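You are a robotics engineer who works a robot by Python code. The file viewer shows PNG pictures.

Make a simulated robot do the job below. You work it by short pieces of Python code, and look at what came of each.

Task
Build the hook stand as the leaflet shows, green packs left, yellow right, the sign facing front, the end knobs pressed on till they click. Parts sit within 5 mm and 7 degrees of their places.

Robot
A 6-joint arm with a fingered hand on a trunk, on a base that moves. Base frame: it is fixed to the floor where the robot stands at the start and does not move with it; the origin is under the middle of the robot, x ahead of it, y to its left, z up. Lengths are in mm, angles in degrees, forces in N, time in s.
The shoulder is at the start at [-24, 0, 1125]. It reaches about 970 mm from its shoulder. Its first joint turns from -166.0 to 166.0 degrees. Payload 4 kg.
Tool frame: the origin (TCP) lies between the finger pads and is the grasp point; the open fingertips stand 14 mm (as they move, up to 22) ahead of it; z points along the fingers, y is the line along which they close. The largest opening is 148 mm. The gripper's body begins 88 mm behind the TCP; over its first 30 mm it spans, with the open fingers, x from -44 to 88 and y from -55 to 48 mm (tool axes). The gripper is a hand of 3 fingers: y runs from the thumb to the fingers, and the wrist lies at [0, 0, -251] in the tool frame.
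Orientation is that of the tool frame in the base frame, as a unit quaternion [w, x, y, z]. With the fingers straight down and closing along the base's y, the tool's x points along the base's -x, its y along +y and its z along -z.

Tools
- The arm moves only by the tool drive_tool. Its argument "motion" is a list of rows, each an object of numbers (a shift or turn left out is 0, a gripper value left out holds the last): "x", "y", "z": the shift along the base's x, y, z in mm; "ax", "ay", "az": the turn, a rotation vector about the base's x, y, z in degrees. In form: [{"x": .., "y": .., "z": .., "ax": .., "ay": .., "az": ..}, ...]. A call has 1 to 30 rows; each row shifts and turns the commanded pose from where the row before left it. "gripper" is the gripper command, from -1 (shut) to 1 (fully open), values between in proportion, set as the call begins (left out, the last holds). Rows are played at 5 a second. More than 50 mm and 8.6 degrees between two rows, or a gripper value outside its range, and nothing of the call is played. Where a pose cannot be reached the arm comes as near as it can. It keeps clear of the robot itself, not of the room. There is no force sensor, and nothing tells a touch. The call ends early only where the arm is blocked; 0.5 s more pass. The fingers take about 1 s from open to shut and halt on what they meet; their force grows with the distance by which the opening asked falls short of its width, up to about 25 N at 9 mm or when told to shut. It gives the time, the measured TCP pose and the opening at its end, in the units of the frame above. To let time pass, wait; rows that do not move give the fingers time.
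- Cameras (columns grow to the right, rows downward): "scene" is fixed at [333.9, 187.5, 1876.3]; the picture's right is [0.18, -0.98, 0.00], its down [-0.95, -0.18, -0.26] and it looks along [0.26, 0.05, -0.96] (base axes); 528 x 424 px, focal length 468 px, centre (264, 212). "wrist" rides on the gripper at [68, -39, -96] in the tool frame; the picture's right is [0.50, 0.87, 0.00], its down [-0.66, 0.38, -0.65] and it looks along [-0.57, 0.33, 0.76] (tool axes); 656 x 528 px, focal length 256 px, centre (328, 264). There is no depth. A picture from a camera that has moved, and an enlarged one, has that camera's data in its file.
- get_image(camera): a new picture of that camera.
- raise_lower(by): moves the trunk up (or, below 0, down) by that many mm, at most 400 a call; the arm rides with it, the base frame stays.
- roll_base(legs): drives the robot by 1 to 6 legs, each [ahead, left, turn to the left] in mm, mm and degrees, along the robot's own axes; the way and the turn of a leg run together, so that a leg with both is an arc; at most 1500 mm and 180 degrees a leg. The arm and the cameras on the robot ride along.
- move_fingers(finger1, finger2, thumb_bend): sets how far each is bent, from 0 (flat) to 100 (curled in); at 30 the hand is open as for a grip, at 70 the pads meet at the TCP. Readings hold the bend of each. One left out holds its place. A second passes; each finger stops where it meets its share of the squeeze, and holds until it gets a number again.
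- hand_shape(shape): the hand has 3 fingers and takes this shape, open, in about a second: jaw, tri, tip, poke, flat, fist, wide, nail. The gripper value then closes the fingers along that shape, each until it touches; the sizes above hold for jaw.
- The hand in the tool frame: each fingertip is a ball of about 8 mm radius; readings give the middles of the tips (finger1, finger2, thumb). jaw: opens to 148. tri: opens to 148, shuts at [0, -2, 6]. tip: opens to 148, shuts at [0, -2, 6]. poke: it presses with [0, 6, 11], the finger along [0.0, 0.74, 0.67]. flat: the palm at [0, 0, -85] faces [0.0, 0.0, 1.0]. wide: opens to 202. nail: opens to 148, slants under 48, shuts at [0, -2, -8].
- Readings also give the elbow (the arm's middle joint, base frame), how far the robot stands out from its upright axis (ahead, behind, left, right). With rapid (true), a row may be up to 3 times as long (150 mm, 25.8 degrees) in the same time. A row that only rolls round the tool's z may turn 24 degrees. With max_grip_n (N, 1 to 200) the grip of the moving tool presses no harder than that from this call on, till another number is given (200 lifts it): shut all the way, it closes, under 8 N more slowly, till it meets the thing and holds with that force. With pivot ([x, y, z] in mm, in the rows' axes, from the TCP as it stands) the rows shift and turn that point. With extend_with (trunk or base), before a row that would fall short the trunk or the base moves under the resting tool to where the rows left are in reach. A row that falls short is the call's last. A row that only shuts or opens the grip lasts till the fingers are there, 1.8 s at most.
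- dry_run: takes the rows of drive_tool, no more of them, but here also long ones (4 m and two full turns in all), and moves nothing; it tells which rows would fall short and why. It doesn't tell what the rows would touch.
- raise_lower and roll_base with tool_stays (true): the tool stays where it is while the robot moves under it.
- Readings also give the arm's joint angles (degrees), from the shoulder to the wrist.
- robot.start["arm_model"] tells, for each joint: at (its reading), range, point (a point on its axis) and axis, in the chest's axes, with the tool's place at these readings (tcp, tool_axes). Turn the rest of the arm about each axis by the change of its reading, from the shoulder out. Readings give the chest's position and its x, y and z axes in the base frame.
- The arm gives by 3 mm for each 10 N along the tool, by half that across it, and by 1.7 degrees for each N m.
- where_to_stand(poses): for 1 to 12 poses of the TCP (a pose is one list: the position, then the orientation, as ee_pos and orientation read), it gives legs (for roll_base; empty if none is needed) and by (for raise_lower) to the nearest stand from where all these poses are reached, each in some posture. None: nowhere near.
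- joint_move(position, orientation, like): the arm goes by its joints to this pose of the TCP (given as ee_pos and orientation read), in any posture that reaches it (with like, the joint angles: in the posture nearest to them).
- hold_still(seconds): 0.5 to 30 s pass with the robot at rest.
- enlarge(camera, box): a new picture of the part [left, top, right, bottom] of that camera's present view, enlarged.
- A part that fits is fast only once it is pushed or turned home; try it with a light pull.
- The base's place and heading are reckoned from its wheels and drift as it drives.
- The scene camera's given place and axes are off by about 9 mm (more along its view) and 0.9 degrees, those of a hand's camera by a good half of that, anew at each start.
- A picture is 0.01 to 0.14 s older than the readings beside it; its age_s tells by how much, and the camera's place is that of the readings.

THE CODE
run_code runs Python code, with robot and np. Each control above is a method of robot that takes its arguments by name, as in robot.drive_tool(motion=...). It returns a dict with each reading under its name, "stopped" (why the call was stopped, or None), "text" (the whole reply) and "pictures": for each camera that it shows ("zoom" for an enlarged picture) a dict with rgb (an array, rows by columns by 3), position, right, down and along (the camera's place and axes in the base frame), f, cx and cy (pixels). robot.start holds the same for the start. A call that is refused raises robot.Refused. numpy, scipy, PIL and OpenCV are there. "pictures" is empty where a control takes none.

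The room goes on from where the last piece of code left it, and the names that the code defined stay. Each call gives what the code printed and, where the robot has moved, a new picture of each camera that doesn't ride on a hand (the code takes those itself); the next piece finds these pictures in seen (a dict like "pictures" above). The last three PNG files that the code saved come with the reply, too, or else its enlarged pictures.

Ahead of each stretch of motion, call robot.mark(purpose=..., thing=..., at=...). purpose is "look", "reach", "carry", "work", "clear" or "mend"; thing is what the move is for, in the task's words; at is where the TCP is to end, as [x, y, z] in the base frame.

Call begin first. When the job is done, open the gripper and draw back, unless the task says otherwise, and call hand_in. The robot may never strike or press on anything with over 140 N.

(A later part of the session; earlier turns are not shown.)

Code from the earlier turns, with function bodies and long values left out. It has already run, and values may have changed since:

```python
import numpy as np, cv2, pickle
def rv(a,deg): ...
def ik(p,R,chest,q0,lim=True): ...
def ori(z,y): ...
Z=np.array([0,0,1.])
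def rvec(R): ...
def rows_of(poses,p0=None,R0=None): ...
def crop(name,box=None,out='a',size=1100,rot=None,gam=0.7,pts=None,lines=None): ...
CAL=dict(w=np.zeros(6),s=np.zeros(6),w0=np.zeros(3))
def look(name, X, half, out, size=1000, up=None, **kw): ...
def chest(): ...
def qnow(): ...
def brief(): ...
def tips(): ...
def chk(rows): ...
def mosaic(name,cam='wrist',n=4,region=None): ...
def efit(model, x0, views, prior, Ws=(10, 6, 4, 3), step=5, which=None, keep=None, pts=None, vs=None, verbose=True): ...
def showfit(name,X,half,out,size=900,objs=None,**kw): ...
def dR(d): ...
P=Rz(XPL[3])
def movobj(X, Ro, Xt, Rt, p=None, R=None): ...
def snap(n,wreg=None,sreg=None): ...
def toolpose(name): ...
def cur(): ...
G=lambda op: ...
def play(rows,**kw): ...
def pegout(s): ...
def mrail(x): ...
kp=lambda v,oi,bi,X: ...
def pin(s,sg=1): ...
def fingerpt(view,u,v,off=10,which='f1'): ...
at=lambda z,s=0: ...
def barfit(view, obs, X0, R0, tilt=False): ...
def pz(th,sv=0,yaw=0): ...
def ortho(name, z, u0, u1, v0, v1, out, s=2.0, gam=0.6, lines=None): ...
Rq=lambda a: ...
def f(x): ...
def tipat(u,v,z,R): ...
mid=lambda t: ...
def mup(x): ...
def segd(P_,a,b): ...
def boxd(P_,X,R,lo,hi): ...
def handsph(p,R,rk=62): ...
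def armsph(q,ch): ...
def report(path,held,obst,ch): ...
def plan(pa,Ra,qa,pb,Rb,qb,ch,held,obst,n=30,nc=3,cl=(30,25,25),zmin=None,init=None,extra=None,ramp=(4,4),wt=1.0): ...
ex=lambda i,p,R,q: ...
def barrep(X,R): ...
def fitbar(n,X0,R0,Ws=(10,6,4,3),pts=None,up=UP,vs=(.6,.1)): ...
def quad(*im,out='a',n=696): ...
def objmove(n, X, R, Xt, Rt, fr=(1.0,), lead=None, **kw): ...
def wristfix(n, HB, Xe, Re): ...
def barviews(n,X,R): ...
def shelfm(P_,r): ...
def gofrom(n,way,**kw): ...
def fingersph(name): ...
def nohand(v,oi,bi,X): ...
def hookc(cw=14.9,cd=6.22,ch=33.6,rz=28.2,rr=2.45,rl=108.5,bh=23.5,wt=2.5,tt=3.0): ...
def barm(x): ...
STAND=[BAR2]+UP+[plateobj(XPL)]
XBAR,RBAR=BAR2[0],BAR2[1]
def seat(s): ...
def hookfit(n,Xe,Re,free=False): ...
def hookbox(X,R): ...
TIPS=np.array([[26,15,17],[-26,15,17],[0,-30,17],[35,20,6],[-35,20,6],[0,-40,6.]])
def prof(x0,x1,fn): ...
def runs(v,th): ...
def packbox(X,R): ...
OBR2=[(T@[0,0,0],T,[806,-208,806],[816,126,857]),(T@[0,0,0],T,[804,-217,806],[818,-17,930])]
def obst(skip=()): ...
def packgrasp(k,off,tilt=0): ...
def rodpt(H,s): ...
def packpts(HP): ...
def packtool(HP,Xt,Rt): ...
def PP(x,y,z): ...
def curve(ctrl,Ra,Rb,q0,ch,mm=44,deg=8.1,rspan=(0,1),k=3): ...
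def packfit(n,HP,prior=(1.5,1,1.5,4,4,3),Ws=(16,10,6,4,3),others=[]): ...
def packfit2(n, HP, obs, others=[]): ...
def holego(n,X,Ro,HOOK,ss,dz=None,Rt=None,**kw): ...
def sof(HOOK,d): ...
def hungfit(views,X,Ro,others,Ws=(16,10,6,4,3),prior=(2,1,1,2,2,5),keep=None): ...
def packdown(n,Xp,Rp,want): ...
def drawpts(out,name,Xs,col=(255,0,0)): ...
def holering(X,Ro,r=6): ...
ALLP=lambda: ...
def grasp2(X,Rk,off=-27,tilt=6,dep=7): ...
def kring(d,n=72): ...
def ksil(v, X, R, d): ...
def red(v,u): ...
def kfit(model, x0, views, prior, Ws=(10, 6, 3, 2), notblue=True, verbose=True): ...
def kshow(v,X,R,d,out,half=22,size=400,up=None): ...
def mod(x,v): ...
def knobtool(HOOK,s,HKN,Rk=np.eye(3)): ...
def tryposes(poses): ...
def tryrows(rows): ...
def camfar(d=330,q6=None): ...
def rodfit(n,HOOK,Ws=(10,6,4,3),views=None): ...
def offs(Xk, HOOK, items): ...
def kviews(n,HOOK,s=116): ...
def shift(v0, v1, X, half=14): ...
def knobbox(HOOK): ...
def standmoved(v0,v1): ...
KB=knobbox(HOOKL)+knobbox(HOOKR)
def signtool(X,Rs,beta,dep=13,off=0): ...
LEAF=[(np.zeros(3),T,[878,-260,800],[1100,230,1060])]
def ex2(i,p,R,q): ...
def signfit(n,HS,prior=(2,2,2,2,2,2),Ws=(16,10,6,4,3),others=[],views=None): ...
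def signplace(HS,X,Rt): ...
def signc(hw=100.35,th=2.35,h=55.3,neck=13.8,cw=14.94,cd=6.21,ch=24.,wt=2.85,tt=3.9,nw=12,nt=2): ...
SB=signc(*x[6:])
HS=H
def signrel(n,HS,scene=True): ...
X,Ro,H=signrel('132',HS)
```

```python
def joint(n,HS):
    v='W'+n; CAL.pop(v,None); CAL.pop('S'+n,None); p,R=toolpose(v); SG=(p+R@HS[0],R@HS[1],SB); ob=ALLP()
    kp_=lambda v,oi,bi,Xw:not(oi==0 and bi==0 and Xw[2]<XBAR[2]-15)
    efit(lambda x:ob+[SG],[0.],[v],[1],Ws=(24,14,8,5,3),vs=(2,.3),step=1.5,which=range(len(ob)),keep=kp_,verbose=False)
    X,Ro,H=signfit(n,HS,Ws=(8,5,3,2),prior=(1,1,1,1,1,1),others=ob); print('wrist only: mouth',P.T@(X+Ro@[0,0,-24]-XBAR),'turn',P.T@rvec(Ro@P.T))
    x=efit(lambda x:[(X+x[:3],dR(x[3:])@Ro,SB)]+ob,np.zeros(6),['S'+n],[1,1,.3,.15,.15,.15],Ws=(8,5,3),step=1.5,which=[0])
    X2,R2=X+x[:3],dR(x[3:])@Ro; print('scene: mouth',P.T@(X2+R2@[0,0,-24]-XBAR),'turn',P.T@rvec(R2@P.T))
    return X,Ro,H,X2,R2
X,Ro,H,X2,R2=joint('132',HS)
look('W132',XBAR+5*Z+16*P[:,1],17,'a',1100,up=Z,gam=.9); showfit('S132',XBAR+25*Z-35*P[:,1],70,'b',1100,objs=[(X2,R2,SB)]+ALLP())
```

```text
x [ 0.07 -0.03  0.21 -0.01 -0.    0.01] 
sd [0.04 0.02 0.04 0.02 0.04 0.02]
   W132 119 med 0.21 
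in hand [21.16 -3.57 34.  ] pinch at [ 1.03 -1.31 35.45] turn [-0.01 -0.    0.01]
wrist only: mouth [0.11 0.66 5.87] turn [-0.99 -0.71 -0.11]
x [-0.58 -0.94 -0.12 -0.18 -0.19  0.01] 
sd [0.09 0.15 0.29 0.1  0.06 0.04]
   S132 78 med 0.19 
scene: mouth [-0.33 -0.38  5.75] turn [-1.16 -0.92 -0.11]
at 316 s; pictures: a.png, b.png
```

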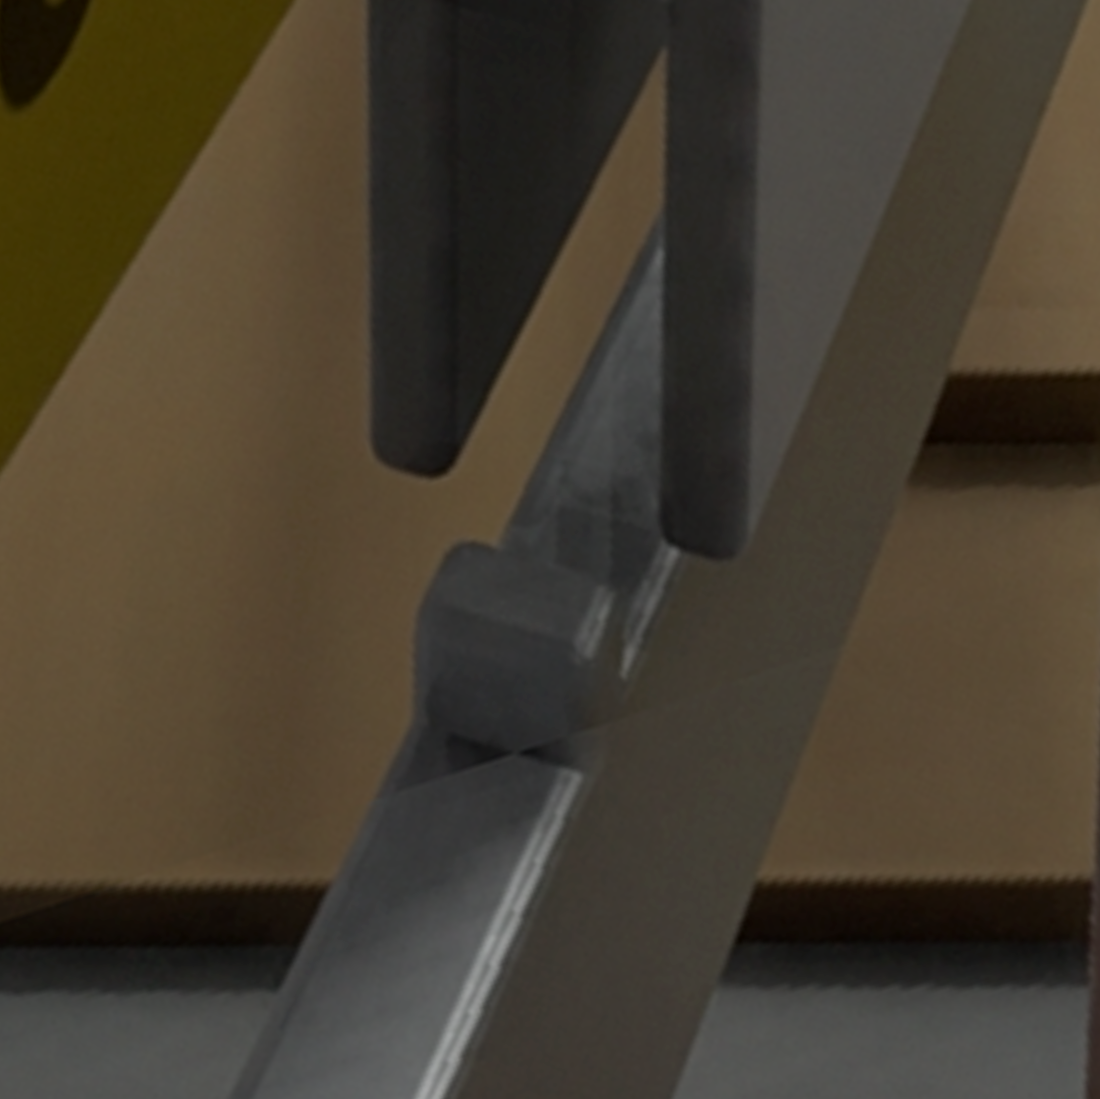

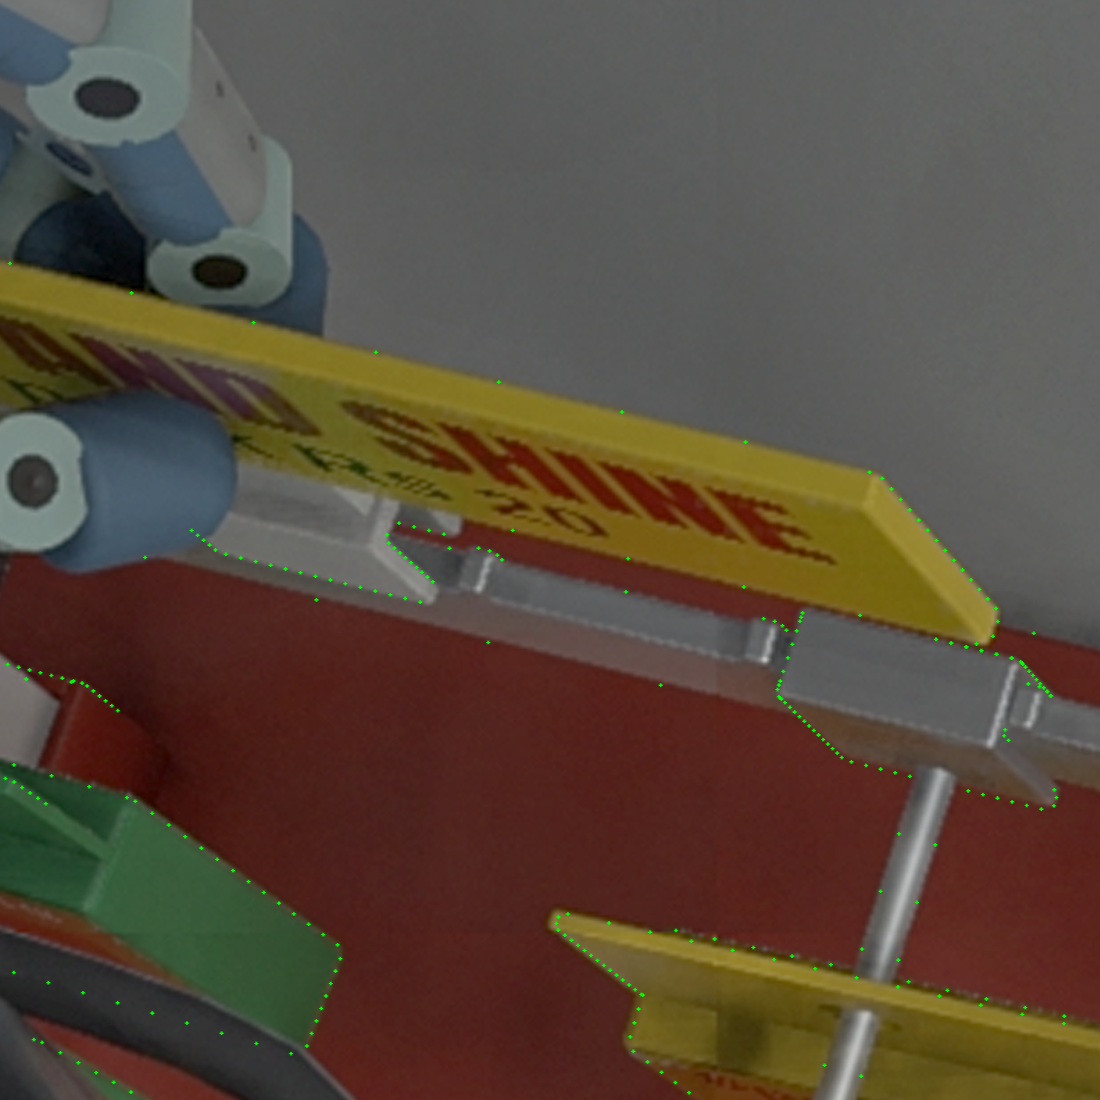

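```python
def pegover(n,X,Ro,out='a',half=17):
    v='W'+n; look(v,XBAR+3*Z+16*P[:,1],half,out,1100,up=Z,gam=.75); B=lambda x,y,z:XBAR+P@[x,y,z]
    drawpts(out,v,[B(2.75,y,-.25) for y in range(-10,45)]+[B(-2.75,y,-.25) for y in range(-10,45)]+[B(2.8,20,z) for z in np.arange(0,3.6,.5)]+[B(x,16.6,3.75) for x in np.arange(-2.5,2.6,.5)]+[B(2.8,y,3.75) for y in np.arange(17,20,.5)],(0,255,0))
    drawpts(out,v,[X+Ro@[s*3.5,14.75,z] for s in(-1,1) for z in np.arange(-23.5,-4,1)],(255,0,0))
    drawpts(out,v,[X+Ro@[s*3.5,14.75,-24]-Z*z for s in(-1,1) for z in np.arange(0,(X+Ro@[0,0,-24]-XBAR)[2]+.1,.5)],(255,255,0))
pegover('132',X,Ro)
```

```text
at 316 s; pictures: a.png
```

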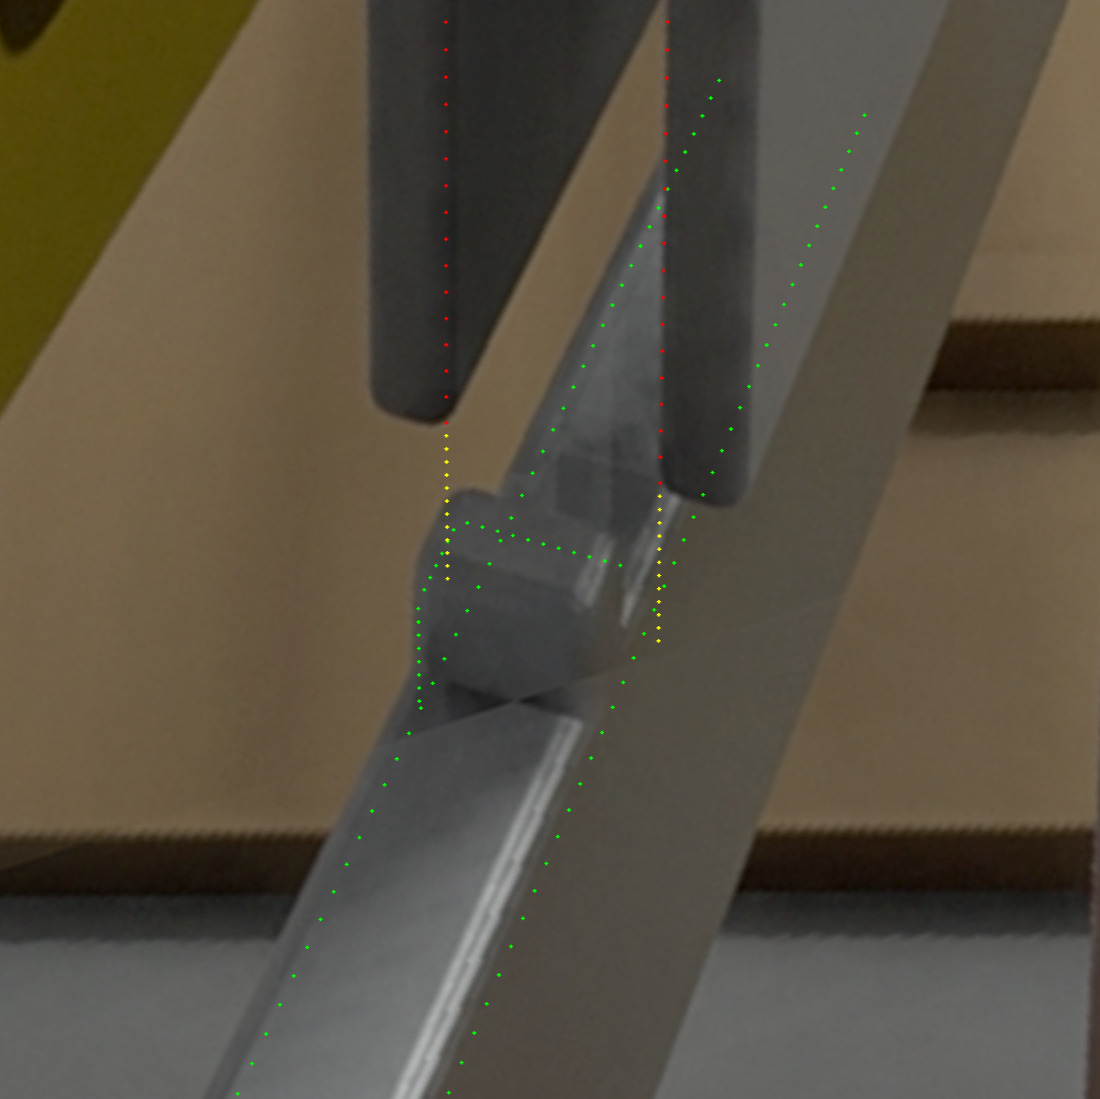

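```python
p,R=toolpose('W132'); m=X+Ro@[0,0,-24]; Rc=dR(P@[1.05,.8,.1])
gofrom('132',[movobj(m,Ro,m+P@[-.05,-.25,-2.6],Rc@Ro,p,R)])
snap('133',sreg=[0,90,270,300]); HS=H; X,Ro,H,X2,R2=joint('133',HS); pegover('133',X,Ro); showfit('S133',XBAR+10*Z-10*P[:,1],35,'b',900,objs=[(X2,R2,SB)]+ALLP())
```

```text
t 316.5 p [ 547.66  524.68 1117.22] z [-0.055, -0.564, -0.824] y [0.998, -0.062, -0.024] gap 11.7 q [-35.7  34.   66.4 -22.2 103.3  56.8] stop None
x [-0.02 -0.02 -0.01  0.    0.01  0.01] 
sd [0.04 0.02 0.04 0.02 0.04 0.02]
   W133 119 med 0.23 
in hand [21.15 -3.59 34.02] pinch at [ 1.05 -1.3  35.46] turn [0.   0.01 0.01]
wrist only: mouth [ 0.26 -0.37  2.16] turn [-0.01  0.1   0.05]
x [-0.6  -0.53 -0.11 -0.17 -0.18  0.02] 
sd [0.09 0.15 0.29 0.1  0.06 0.05]
   S133 75 med 0.15 
scene: mouth [-0.23 -1.    2.05] turn [-0.17 -0.09  0.08]
at 317 s; pictures: scene, a.png, b.png
```

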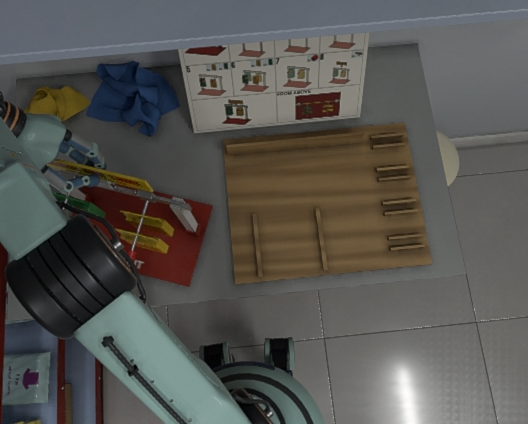

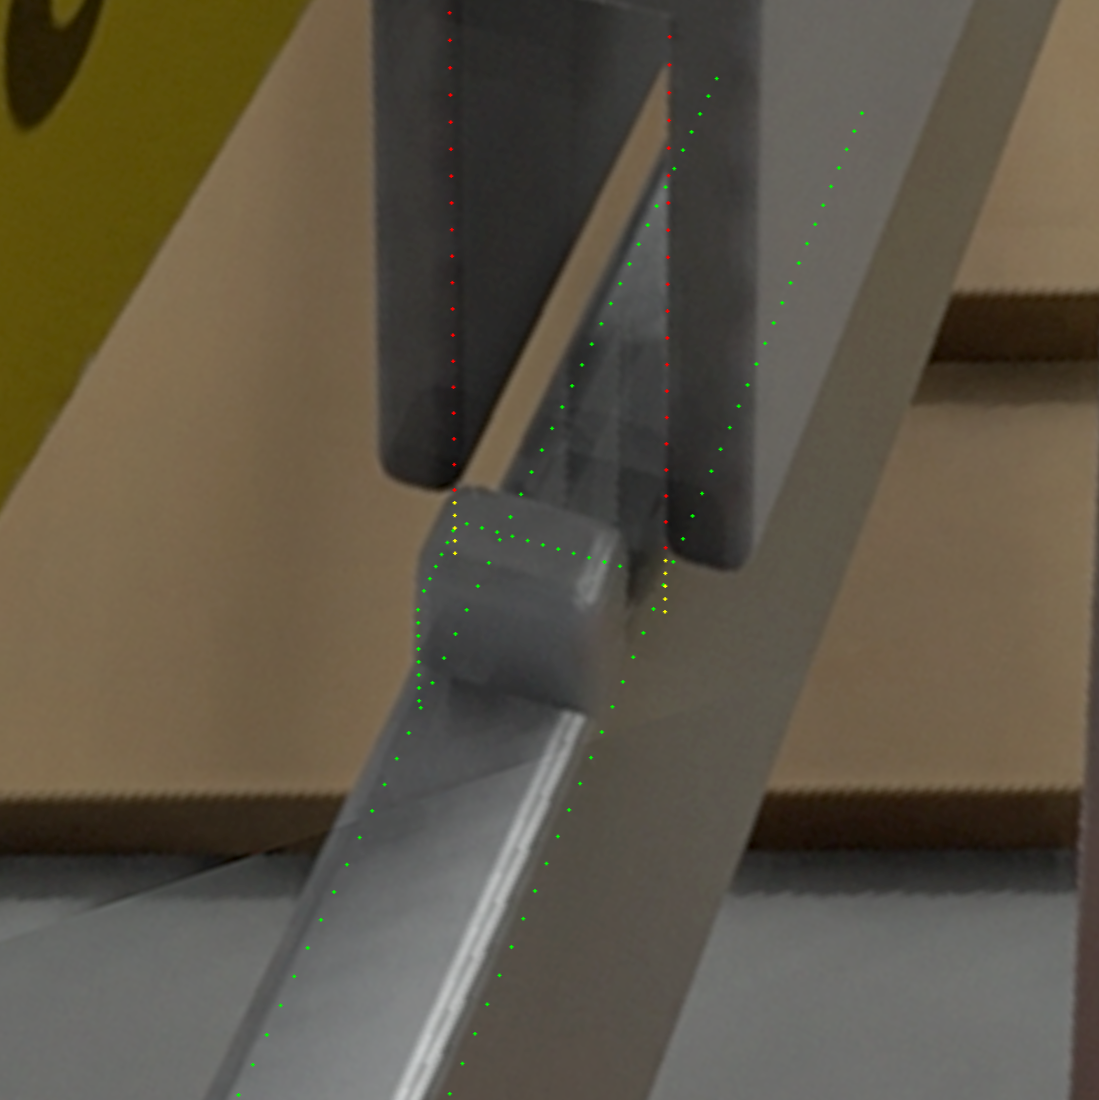

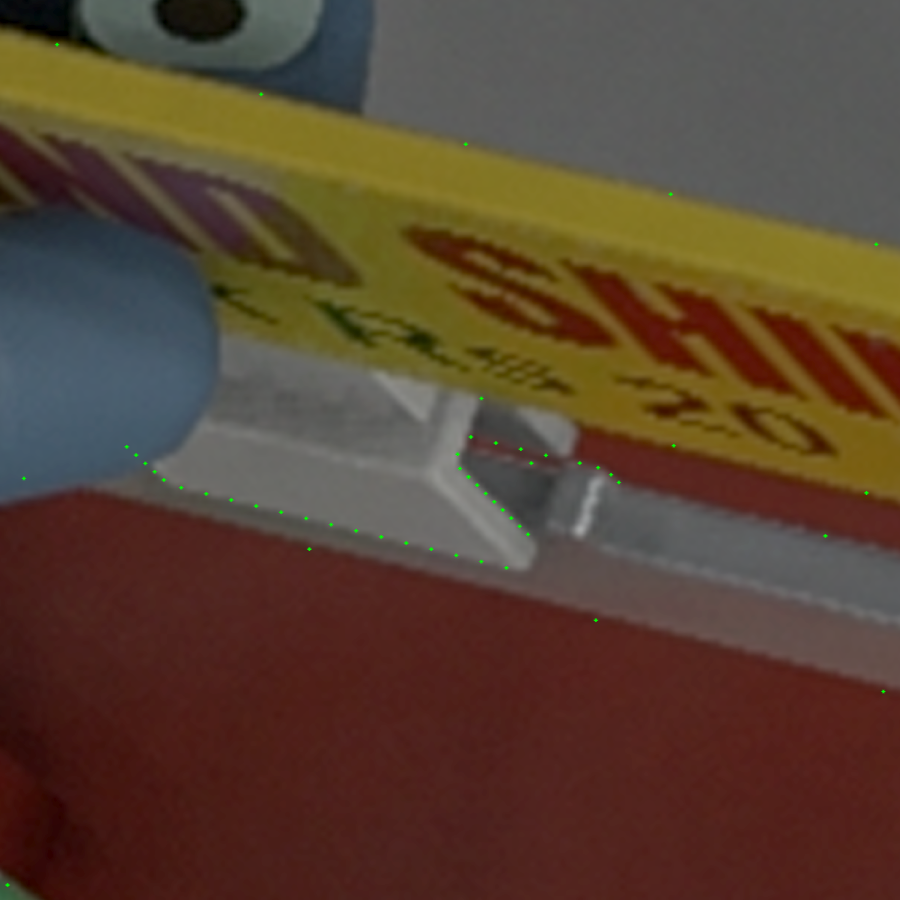

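```python
d=P@[-.1,.45,0]
play([dict(x=d[0],y=d[1],z=-2),dict(z=-3),dict(z=-4)])
snap('134',sreg=[0,90,270,300]); HS=H; X,Ro,H,X2,R2=joint('134',HS); pegover('134',X,Ro,half=22); showfit('S134',XBAR+10*Z-10*P[:,1],35,'b',900,objs=[(X2,R2,SB)]+ALLP())
```

```text
t 317.4 p [ 546.6   523.75 1108.42] z [-0.053, -0.564, -0.824] y [0.998, -0.06, -0.023] gap 11.7 q [-35.7  34.3  67.3 -22.2 102.1  57.2] stop None
x [ 0.02  0.   -0.04 -0.    0.03  0.  ] 
sd [0.04 0.02 0.04 0.02 0.04 0.02]
   W134 106 med 0.22 
in hand [21.17 -3.59 34.05] pinch at [ 1.03 -1.3  35.5 ] turn [-0.01  0.03  0.  ]
wrist only: mouth [-0.07  0.22 -6.95] turn [0.08 0.14 0.19]
x [-0.24 -0.54 -0.08 -0.08 -0.16 -0.1 ] 
sd [0.09 0.15 0.3  0.1  0.06 0.05]
   S134 70 med 0.21 
scene: mouth [-0.2  -0.36 -7.02] turn [ 0.   -0.02  0.09]
at 317 s; pictures: scene, a.png, b.png
```

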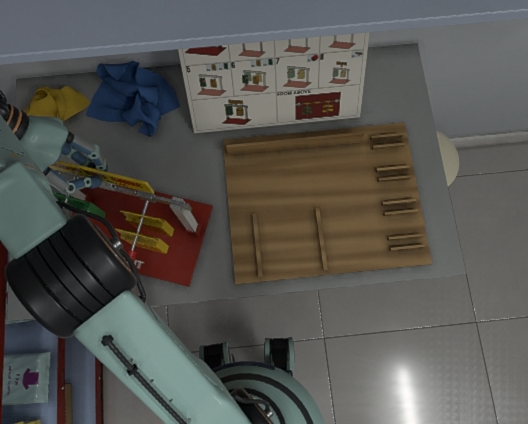

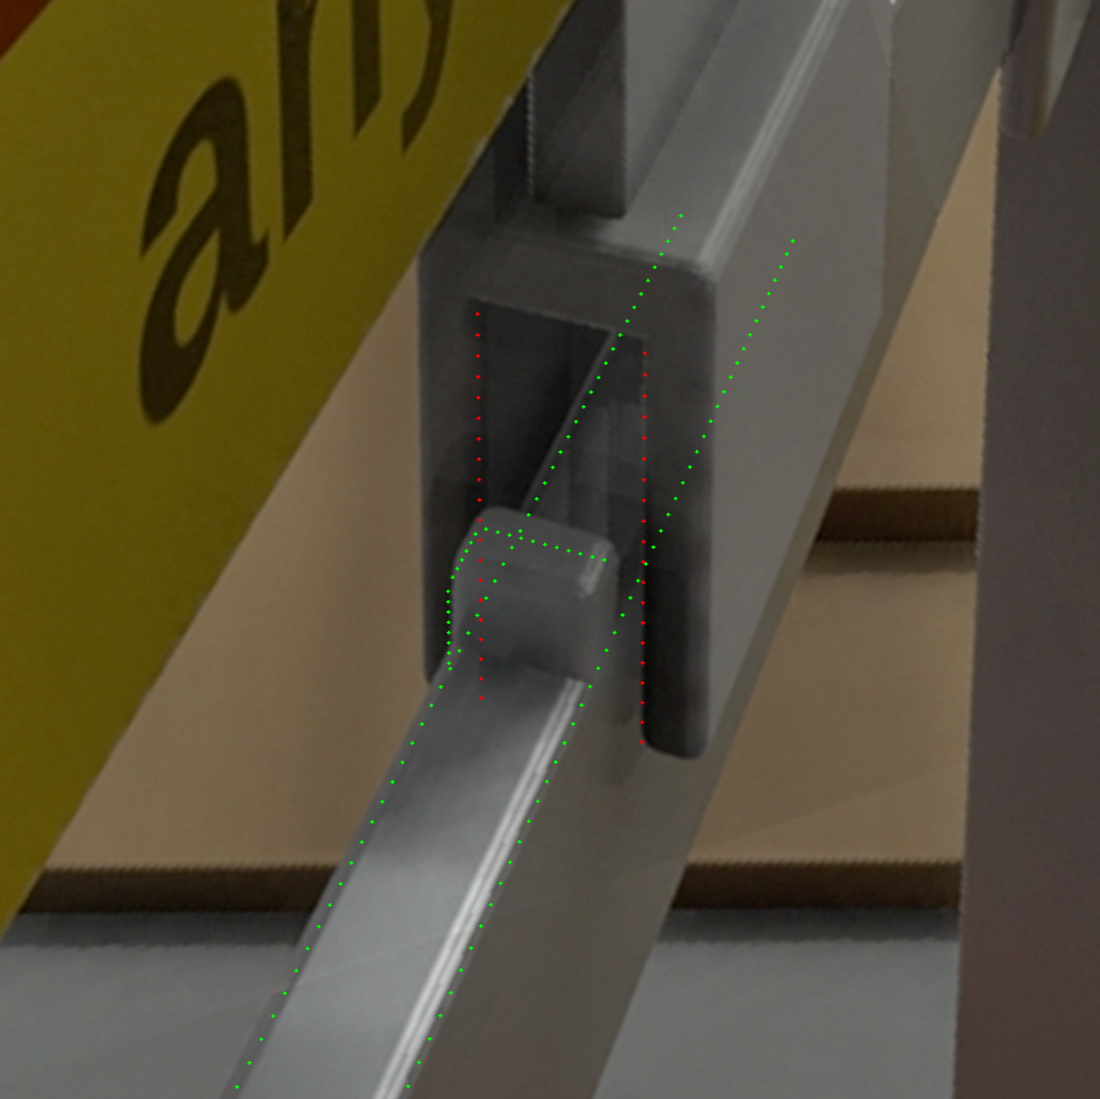

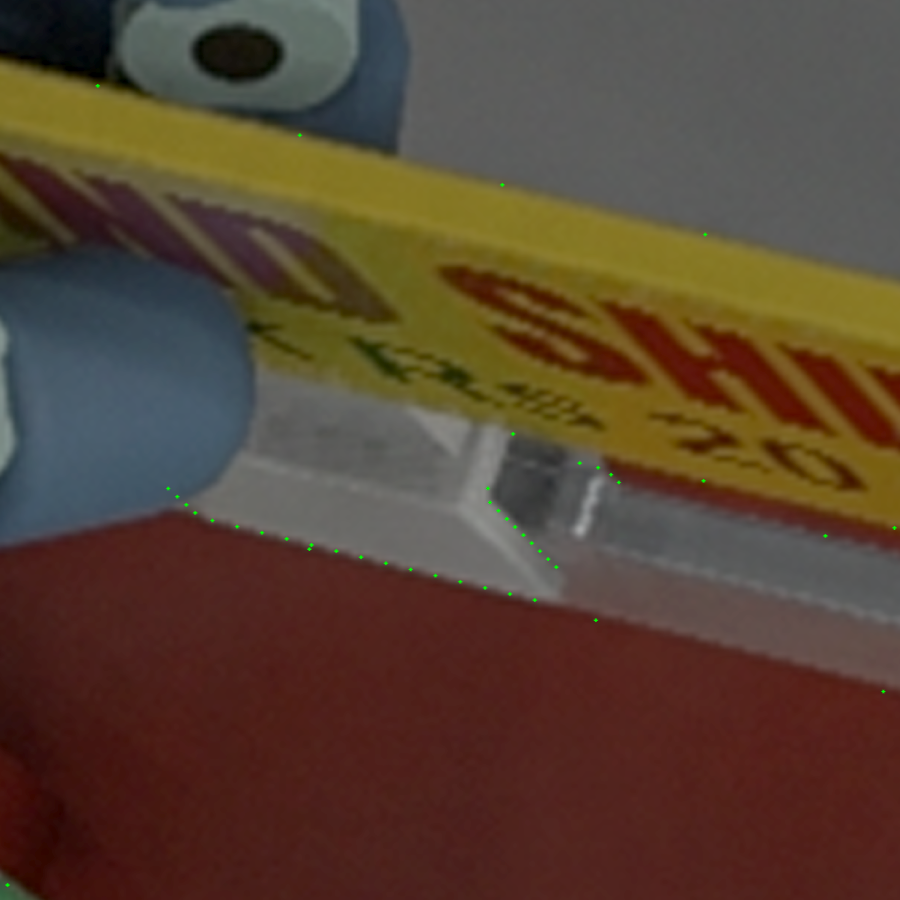

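```python
play([dict(z=-4),dict(z=-5),dict(z=-3),dict(z=-1.5)])
snap('135',sreg=[0,90,270,300]); HS=H; X,Ro,H,X2,R2=joint('135',HS); print('clip top',P.T@(X-XBAR)); pegover('135',X,Ro,half=22); look('S135',XBAR+10*Z-10*P[:,1],35,'b',900)
```

```text
t 318.5 p [ 547.96  523.79 1096.27] z [-0.052, -0.563, -0.825] y [0.998, -0.061, -0.021] gap 11.8 q [-35.6  34.9  68.3 -22.1 100.6  57.8] stop None
x [ 0.02  0.04  0.36 -0.   -0.15 -0.13] 
sd [0.04 0.02 0.04 0.02 0.04 0.02]
   W135 93 med 0.22 
in hand [21.   -3.49 33.72] pinch at [ 1.02 -1.34 35.13] turn [ 0.   -0.15 -0.13]
wrist only: mouth [ -0.01   0.97 -18.81] turn [ 0.1  -0.06  0.06]
x [-0.22 -0.45  0.02  0.08 -0.14 -0.07] 
sd [0.08 0.15 0.3  0.11 0.06 0.05]
   S135 69 med 0.26 
scene: mouth [ -0.14   0.55 -18.78] turn [ 0.19 -0.2  -0.  ]
clip top [-0.03  0.93  5.19]
at 319 s; pictures: scene, a.png, b.png
```

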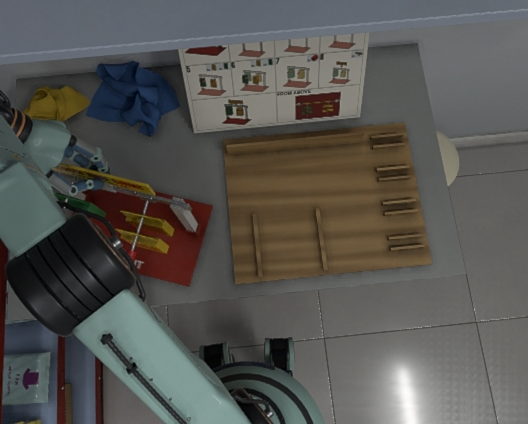

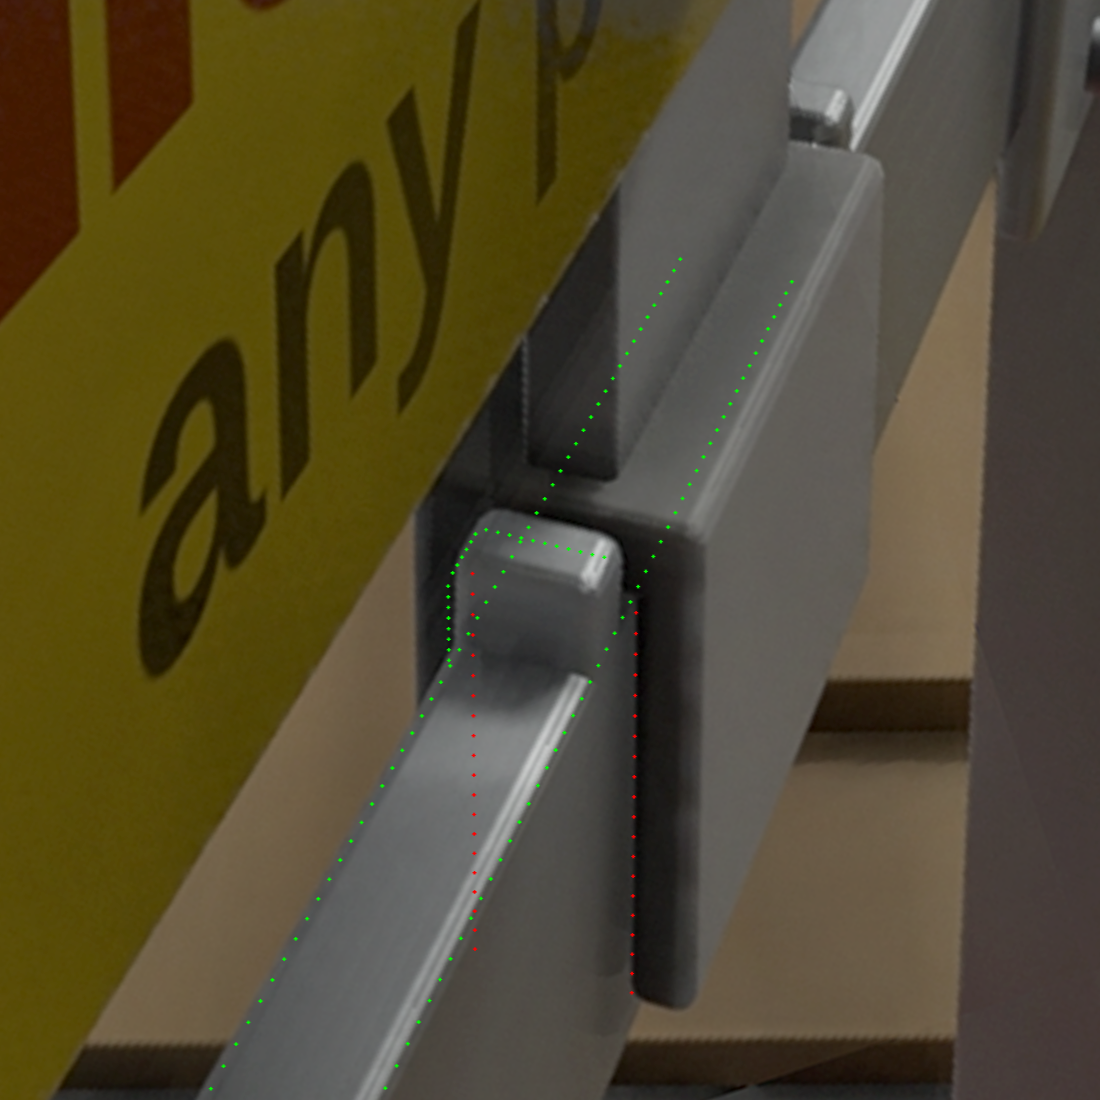

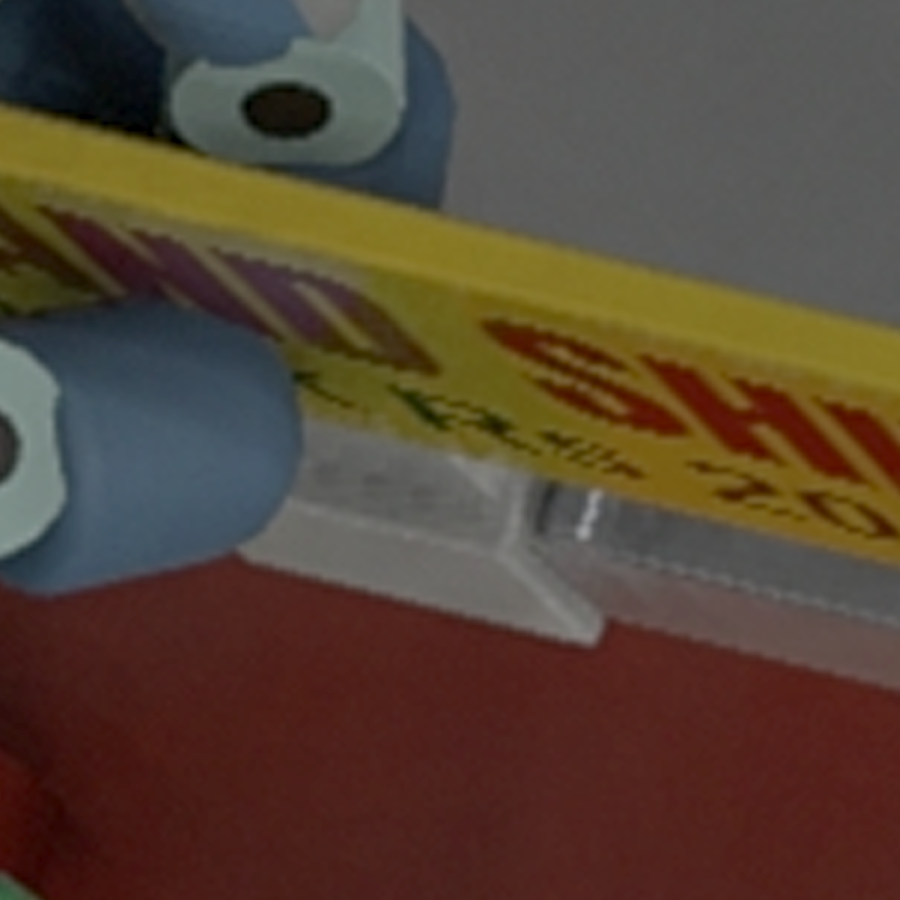

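```python
SGN=(XBAR+4*Z,P,SB); SO=[(SGN[0],P,[-2.5,-100.4,13.8],[2.5,100.4,69.2])]
OB=[o for o in obst() if o is not OBR2[1]]+KB+LEAF; p0,R0=cur(); ch=chest(); q=qnow()
up=[]
for dz,a in[(7,.5),(22,4),(42,9),(64,14),(78,17)]:
    p=p0+dz*Z+P[:,0]*(-1.5 if dz<70 else -8); R=rv(P[:,1],-a)@R0; q=ik(p,R,ch,q)[0]; up.append((p,R,q))
pe=PP(-110,-260,1150); Re=rv(P[:,1],-8)@ori(-Z,P[:,0])
pa,Ra,qa=up[-1]
path=curve([pa,pa+10*Z-40*P[:,0],PP(-125,-90,1180),pe],Ra,Re,qa,ch)
report(up+path,TIPS,OB,ch)
def fingers(p,R,r=23):
    L=[]
    for e in ([.866,.5],[-.866,.5],[0,-1]):
        pts=np.array([[r,6],[r+15,-8],[37+.62*r,-43],[42,-88]])
        for a,b in zip(pts[:-1],pts[1:]): L+=[[ (a+(b-a)*t)[0]*e[0],(a+(b-a)*t)[0]*e[1],(a+(b-a)*t)[1]] for t in np.linspace(0,1,5)]
    return p+np.array(L)@R.T
print([(round(boxd(fingers(p,R),*SO[0]).min()-9.5,1),round(boxd((p+R@[68,-39,-100])[None],*SO[0]).min()-24)) for p,R,q in [(p0,R0,0)]+up+path])
rows=rows_of([(p,R) for p,R,q in up+path]); print(len(rows),tryrows(rows))
```

```text
0 [   3.    1. 1103.] q [-36.  34.  68. -22. 101.  58.] held 24 hand 28 arm 196 self 193 shelf 22 zmin 1074 vmax 476
1 [   3.    1. 1118.] q [-37.  32.  69. -25. 101.  60.] held 38 hand 41 arm 211 self 193 shelf 15 zmin 1090 vmax 481
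2 [   3.    1. 1138.] q [-39.  30.  70. -28. 100.  63.] held 59 hand 62 arm 230 self 193 shelf 7 zmin 1112 vmax 487
3 [   3.    1. 1160.] q [-40.  28.  71. -31. 101.  66.] held 82 hand 85 arm 250 self 192 shelf -5 zmin 1136 vmax 493
4 [  -3.    1. 1174.] q [-42.  26.  72. -33. 101.  69.] held 96 hand 98 arm 264 self 192 shelf -11 zmin 1151 vmax 499
5 [ -18.   -3. 1177.] q [-43.  24.  76. -32. 100.  70.] held 97 hand 100 arm 272 self 192 shelf -15 zmin 1154 vmax 497
6 [ -49.  -26. 1179.] q [-44.  16.  86. -30.  95.  72.] held 103 hand 106 arm 285 self 197 shelf 1 zmin 1156 vmax 473
7 [ -72.  -57. 1178.] q [-44.   8.  97. -27.  89.  73.] held 110 hand 114 arm 294 self 202 shelf 31 zmin 1156 vmax 434
8 [ -89.  -92. 1175.] q [-42.  -1. 106. -25.  82.  71.] held 113 hand 120 arm 294 self 202 shelf 62 zmin 1153 vmax 401
9 [-101. -129. 1170.] q [-38.  -9. 115. -22.  76.  67.] held 111 hand 123 arm 294 self 202 shelf 89 zmin 1148 vmax 363
10 [-108. -167. 1165.] q [-32. -17. 123. -19.  71.  59.] held 112 hand 122 arm 294 self 202 shelf 113 zmin 1143 vmax 322
11 [-112. -206. 1159.] q [-23. -24. 128. -14.  66.  48.] held 124 hand 127 arm 294 self 181 shelf 133 zmin 1138 vmax 280
12 [-111. -245. 1153.] q [-10. -29. 132.  -7.  63.  33.] held 136 hand 132 arm 294 self 161 shelf 148 zmin 1132 vmax 237
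13 [-110. -260. 1150.] q [ -5. -30. 133.  -4.  62.  26.] held 141 hand 135 arm 294 self 155 shelf 154 zmin 1129 vmax 220
[(np.float64(4.4), 11), (np.float64(3.1), 16), (np.float64(2.8), 26), (np.float64(5.4), 40), (np.float64(16.4), 56), (np.float64(27.0), 70), (np.float64(28.5), 83), (np.float64(41.7), 111), (np.float64(58.6), 134), (np.float64(72.5), 152), (np.float64(82.4), 166), (np.float64(94.1), 174), (np.float64(113.9), 179), (np.float64(138.9), 189), (np.float64(149.6), 194)]
14 every row is in reach
at 319 s; pictures: scene
```

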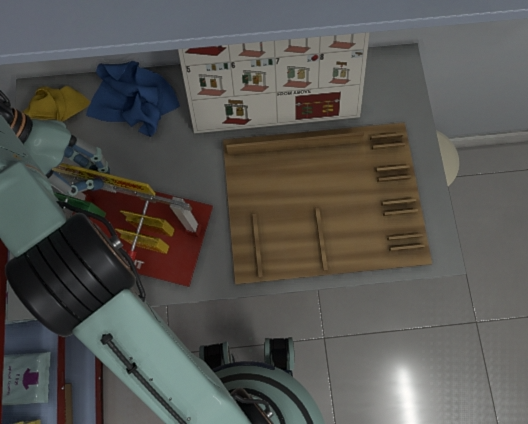

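```python
up=[]; q=qnow()
for dz,a,b,dx in[(6,1,0,0.5),(20,6,1.5,1.5),(36,13,3,2),(52,20,4.5,1),(63,25,5,-8)]:
    p=p0+dz*Z+P[:,0]*dx; R=rv(P[:,1],-a)@rv(P[:,0],-b)@R0; q=ik(p,R,ch,q)[0]; up.append((p,R,q))
pe=PP(-50,-320,1120); Re=ori(-Z,P[:,0])
pa,Ra,qa=up[-1]
path=curve([pa,pa+6*Z-40*P[:,0],PP(-120,-110,1165),pe],Ra,Re,qa,ch,rspan=(.1,1))
report(up+path,TIPS,OB,ch)
print([(float(round(boxd(fingers(p,R,27),*SO[0]).min()-9.5,1)),round(boxd((p+R@[68,-39,-100])[None],*SO[0]).min()-24)) for p,R,q in [(p0,R0,0)]+up+path])
rows=rows_of([(p,R) for p,R,q in up+path]); chk(rows)
```

```text
0 [   5.    1. 1102.] q [-36.  34.  69. -23. 100.  58.] held 24 hand 29 arm 195 self 193 shelf 23 zmin 1074 vmax 476
1 [   6.    1. 1116.] q [-37.  33.  69. -27. 101.  62.] held 38 hand 42 arm 205 self 193 shelf 20 zmin 1089 vmax 487
2 [   7.    1. 1132.] q [-40.  32.  71. -31. 101.  67.] held 56 hand 58 arm 215 self 192 shelf 22 zmin 1107 vmax 500
3 [   6.    1. 1148.] q [-42.  30.  73. -36. 101.  72.] held 71 hand 75 arm 224 self 191 shelf 20 zmin 1125 vmax 513
4 [  -3.    1. 1159.] q [-44.  28.  75. -39. 101.  77.] held 82 hand 85 arm 233 self 190 shelf 26 zmin 1135 vmax 522
5 [ -18.   -4. 1161.] q [-46.  27.  78. -39. 101.  79.] held 84 hand 85 arm 239 self 190 shelf 28 zmin 1137 vmax 523
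6 [ -46.  -33. 1162.] q [-47.  20.  88. -37.  98.  82.] held 86 hand 87 arm 249 self 193 shelf 39 zmin 1138 vmax 501
7 [ -64.  -69. 1160.] q [-46.  12.  98. -34.  92.  81.] held 88 hand 90 arm 262 self 200 shelf 51 zmin 1136 vmax 457
8 [ -74. -108. 1156.] q [-42.   4. 107. -31.  85.  78.] held 89 hand 91 arm 274 self 202 shelf 64 zmin 1133 vmax 402
9 [ -78. -148. 1151.] q [-37.  -5. 115. -27.  78.  71.] held 91 hand 91 arm 282 self 202 shelf 74 zmin 1129 vmax 348
10 [ -77. -188. 1145.] q [-28. -11. 121. -22.  71.  59.] held 88 hand 91 arm 286 self 202 shelf 82 zmin 1124 vmax 302
11 [ -73. -227. 1138.] q [-16. -16. 125. -15.  66.  44.] held 93 hand 88 arm 284 self 202 shelf 87 zmin 1118 vmax 253
12 [ -65. -267. 1131.] q [ -2. -18. 127.  -7.  63.  26.] held 107 hand 97 arm 285 self 193 shelf 90 zmin 1112 vmax 204
13 [ -55. -305. 1123.] q [ 11. -17. 127.   0.  62.   9.] held 130 hand 116 arm 294 self 194 shelf 92 zmin 1106 vmax 157
14 [ -50. -320. 1120.] q [ 15. -16. 127.   2.  62.   3.] held 141 hand 126 arm 294 self 196 shelf 93 zmin 1103 vmax 139
[(6.4, 11), (7.2, 14), (7.4, 20), (6.2, 28), (8.0, 36), (15.6, 47), (12.4, 58), (23.4, 84), (36.1, 104), (44.1, 117), (48.7, 125), (65.8, 127), (90.7, 131), (121.2, 144), (155.3, 165), (169.3, 174)]
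15 rows; max 40.5 7.2
every row is in reach
fingertips at the last pose, as now bent (base frame): [[478.0, 215.0, 1116.0], [476.0, 204.0, 1115.0], [460.0, 208.0, 1115.0]]
at 319 s; pictures: scene
```

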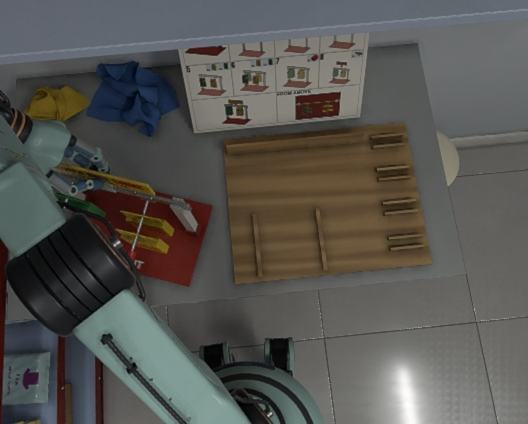

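```python
brief()
robot.mark(purpose='clear',thing='sign',at=[float(v) for v in pe])
play([dict(z=.8),{}],gripper=G(40),max_grip_n=200)
p,R=cur(); print((tips()-p)@R)
snap('136',sreg=[0,90,270,300]); HS=H; X,Ro,H,X2,R2=joint('136',HS); print('clip top',P.T@(X-XBAR))
showfit('W136',XBAR+25*Z,80,'a',1000,up=Z,objs=[(X,Ro,SB)]+ALLP())
```

```text
t 318.5 p [ 547.96  523.79 1096.27] z [-0.052, -0.563, -0.825] y [0.998, -0.061, -0.021] gap 11.8 q [-35.6  34.9  68.3 -22.1 100.6  57.8] stop None
t 319.9 p [ 547.32  524.64 1095.86] z [-0.055, -0.562, -0.825] y [0.998, -0.06, -0.026] gap 40.9 q [-35.6  34.9  68.4 -22.  100.5  57.8] stop None
[[ 24.6  13.2   5.9]
 [-24.4  13.5   5.2]
 [ -0.  -27.9   5.5]]
x [-0.81 -0.06  1.24 -0.09 -1.55  0.02] 
sd [0.03 0.02 0.04 0.02 0.04 0.02]
   W136 102 med 0.21 
in hand [20.2  -3.38 32.75] pinch at [ 1.8  -1.24 33.85] turn [-0.01 -1.56  0.02]
wrist only: mouth [  0.51   0.94 -18.9 ] turn [ 0.11 -1.59  0.12]
x [-0.   -0.15  0.04  0.08 -0.14 -0.07] 
sd [0.08 0.15 0.29 0.11 0.06 0.04]
   S136 64 med 0.26 
scene: mouth [  0.57   0.83 -18.86] turn [ 0.2  -1.73  0.05]
clip top [-0.16  0.89  5.09]
at 320 s; pictures: scene, a.png
```

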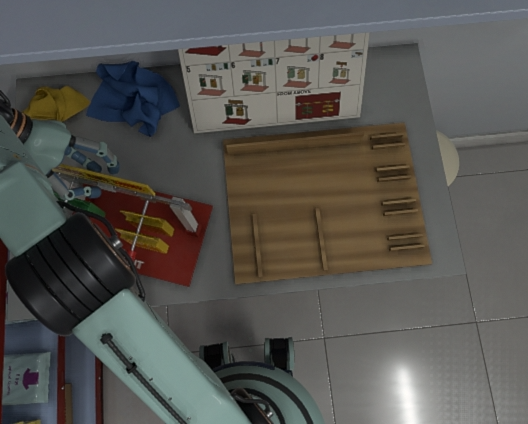

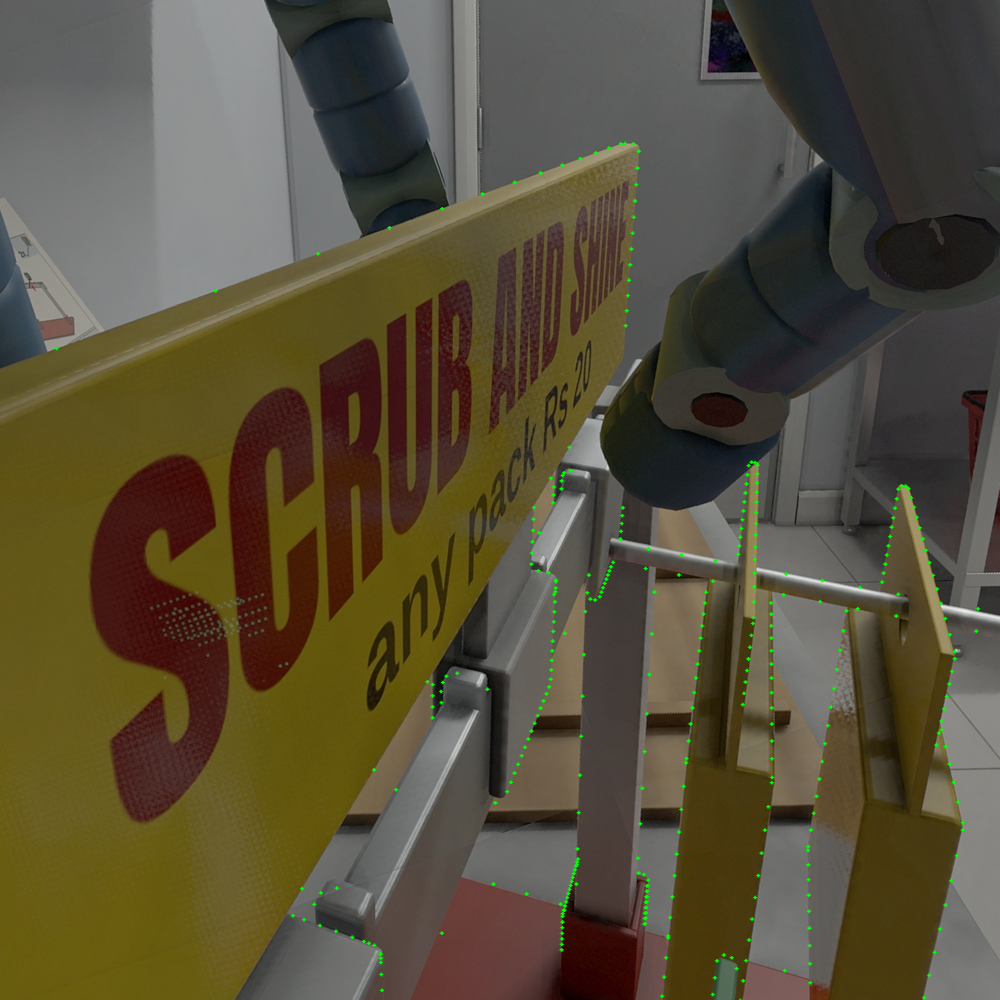

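```python
SGN=(X,Ro,SB)
play(rows)
snap('137'); mosaic('S137','scene')
crop('S137',None,'a',1400); showfit('S137',XBAR-50*P[:,0]-10*Z,185,'b',1200,objs=ALLP()+[SGN]); crop('W137',[0,0,2624,2112],'c',1000)
```

```text
t 323.4 p [ 472.6   207.16 1119.17] z [0.003, -0.001, -1.0] y [0.998, -0.061, 0.003] gap 41.3 q [ 15.4 -16.1 127.2   2.2  61.5   3.4] stop None
at 323 s; pictures: scene, a.png, b.png, c.png
```

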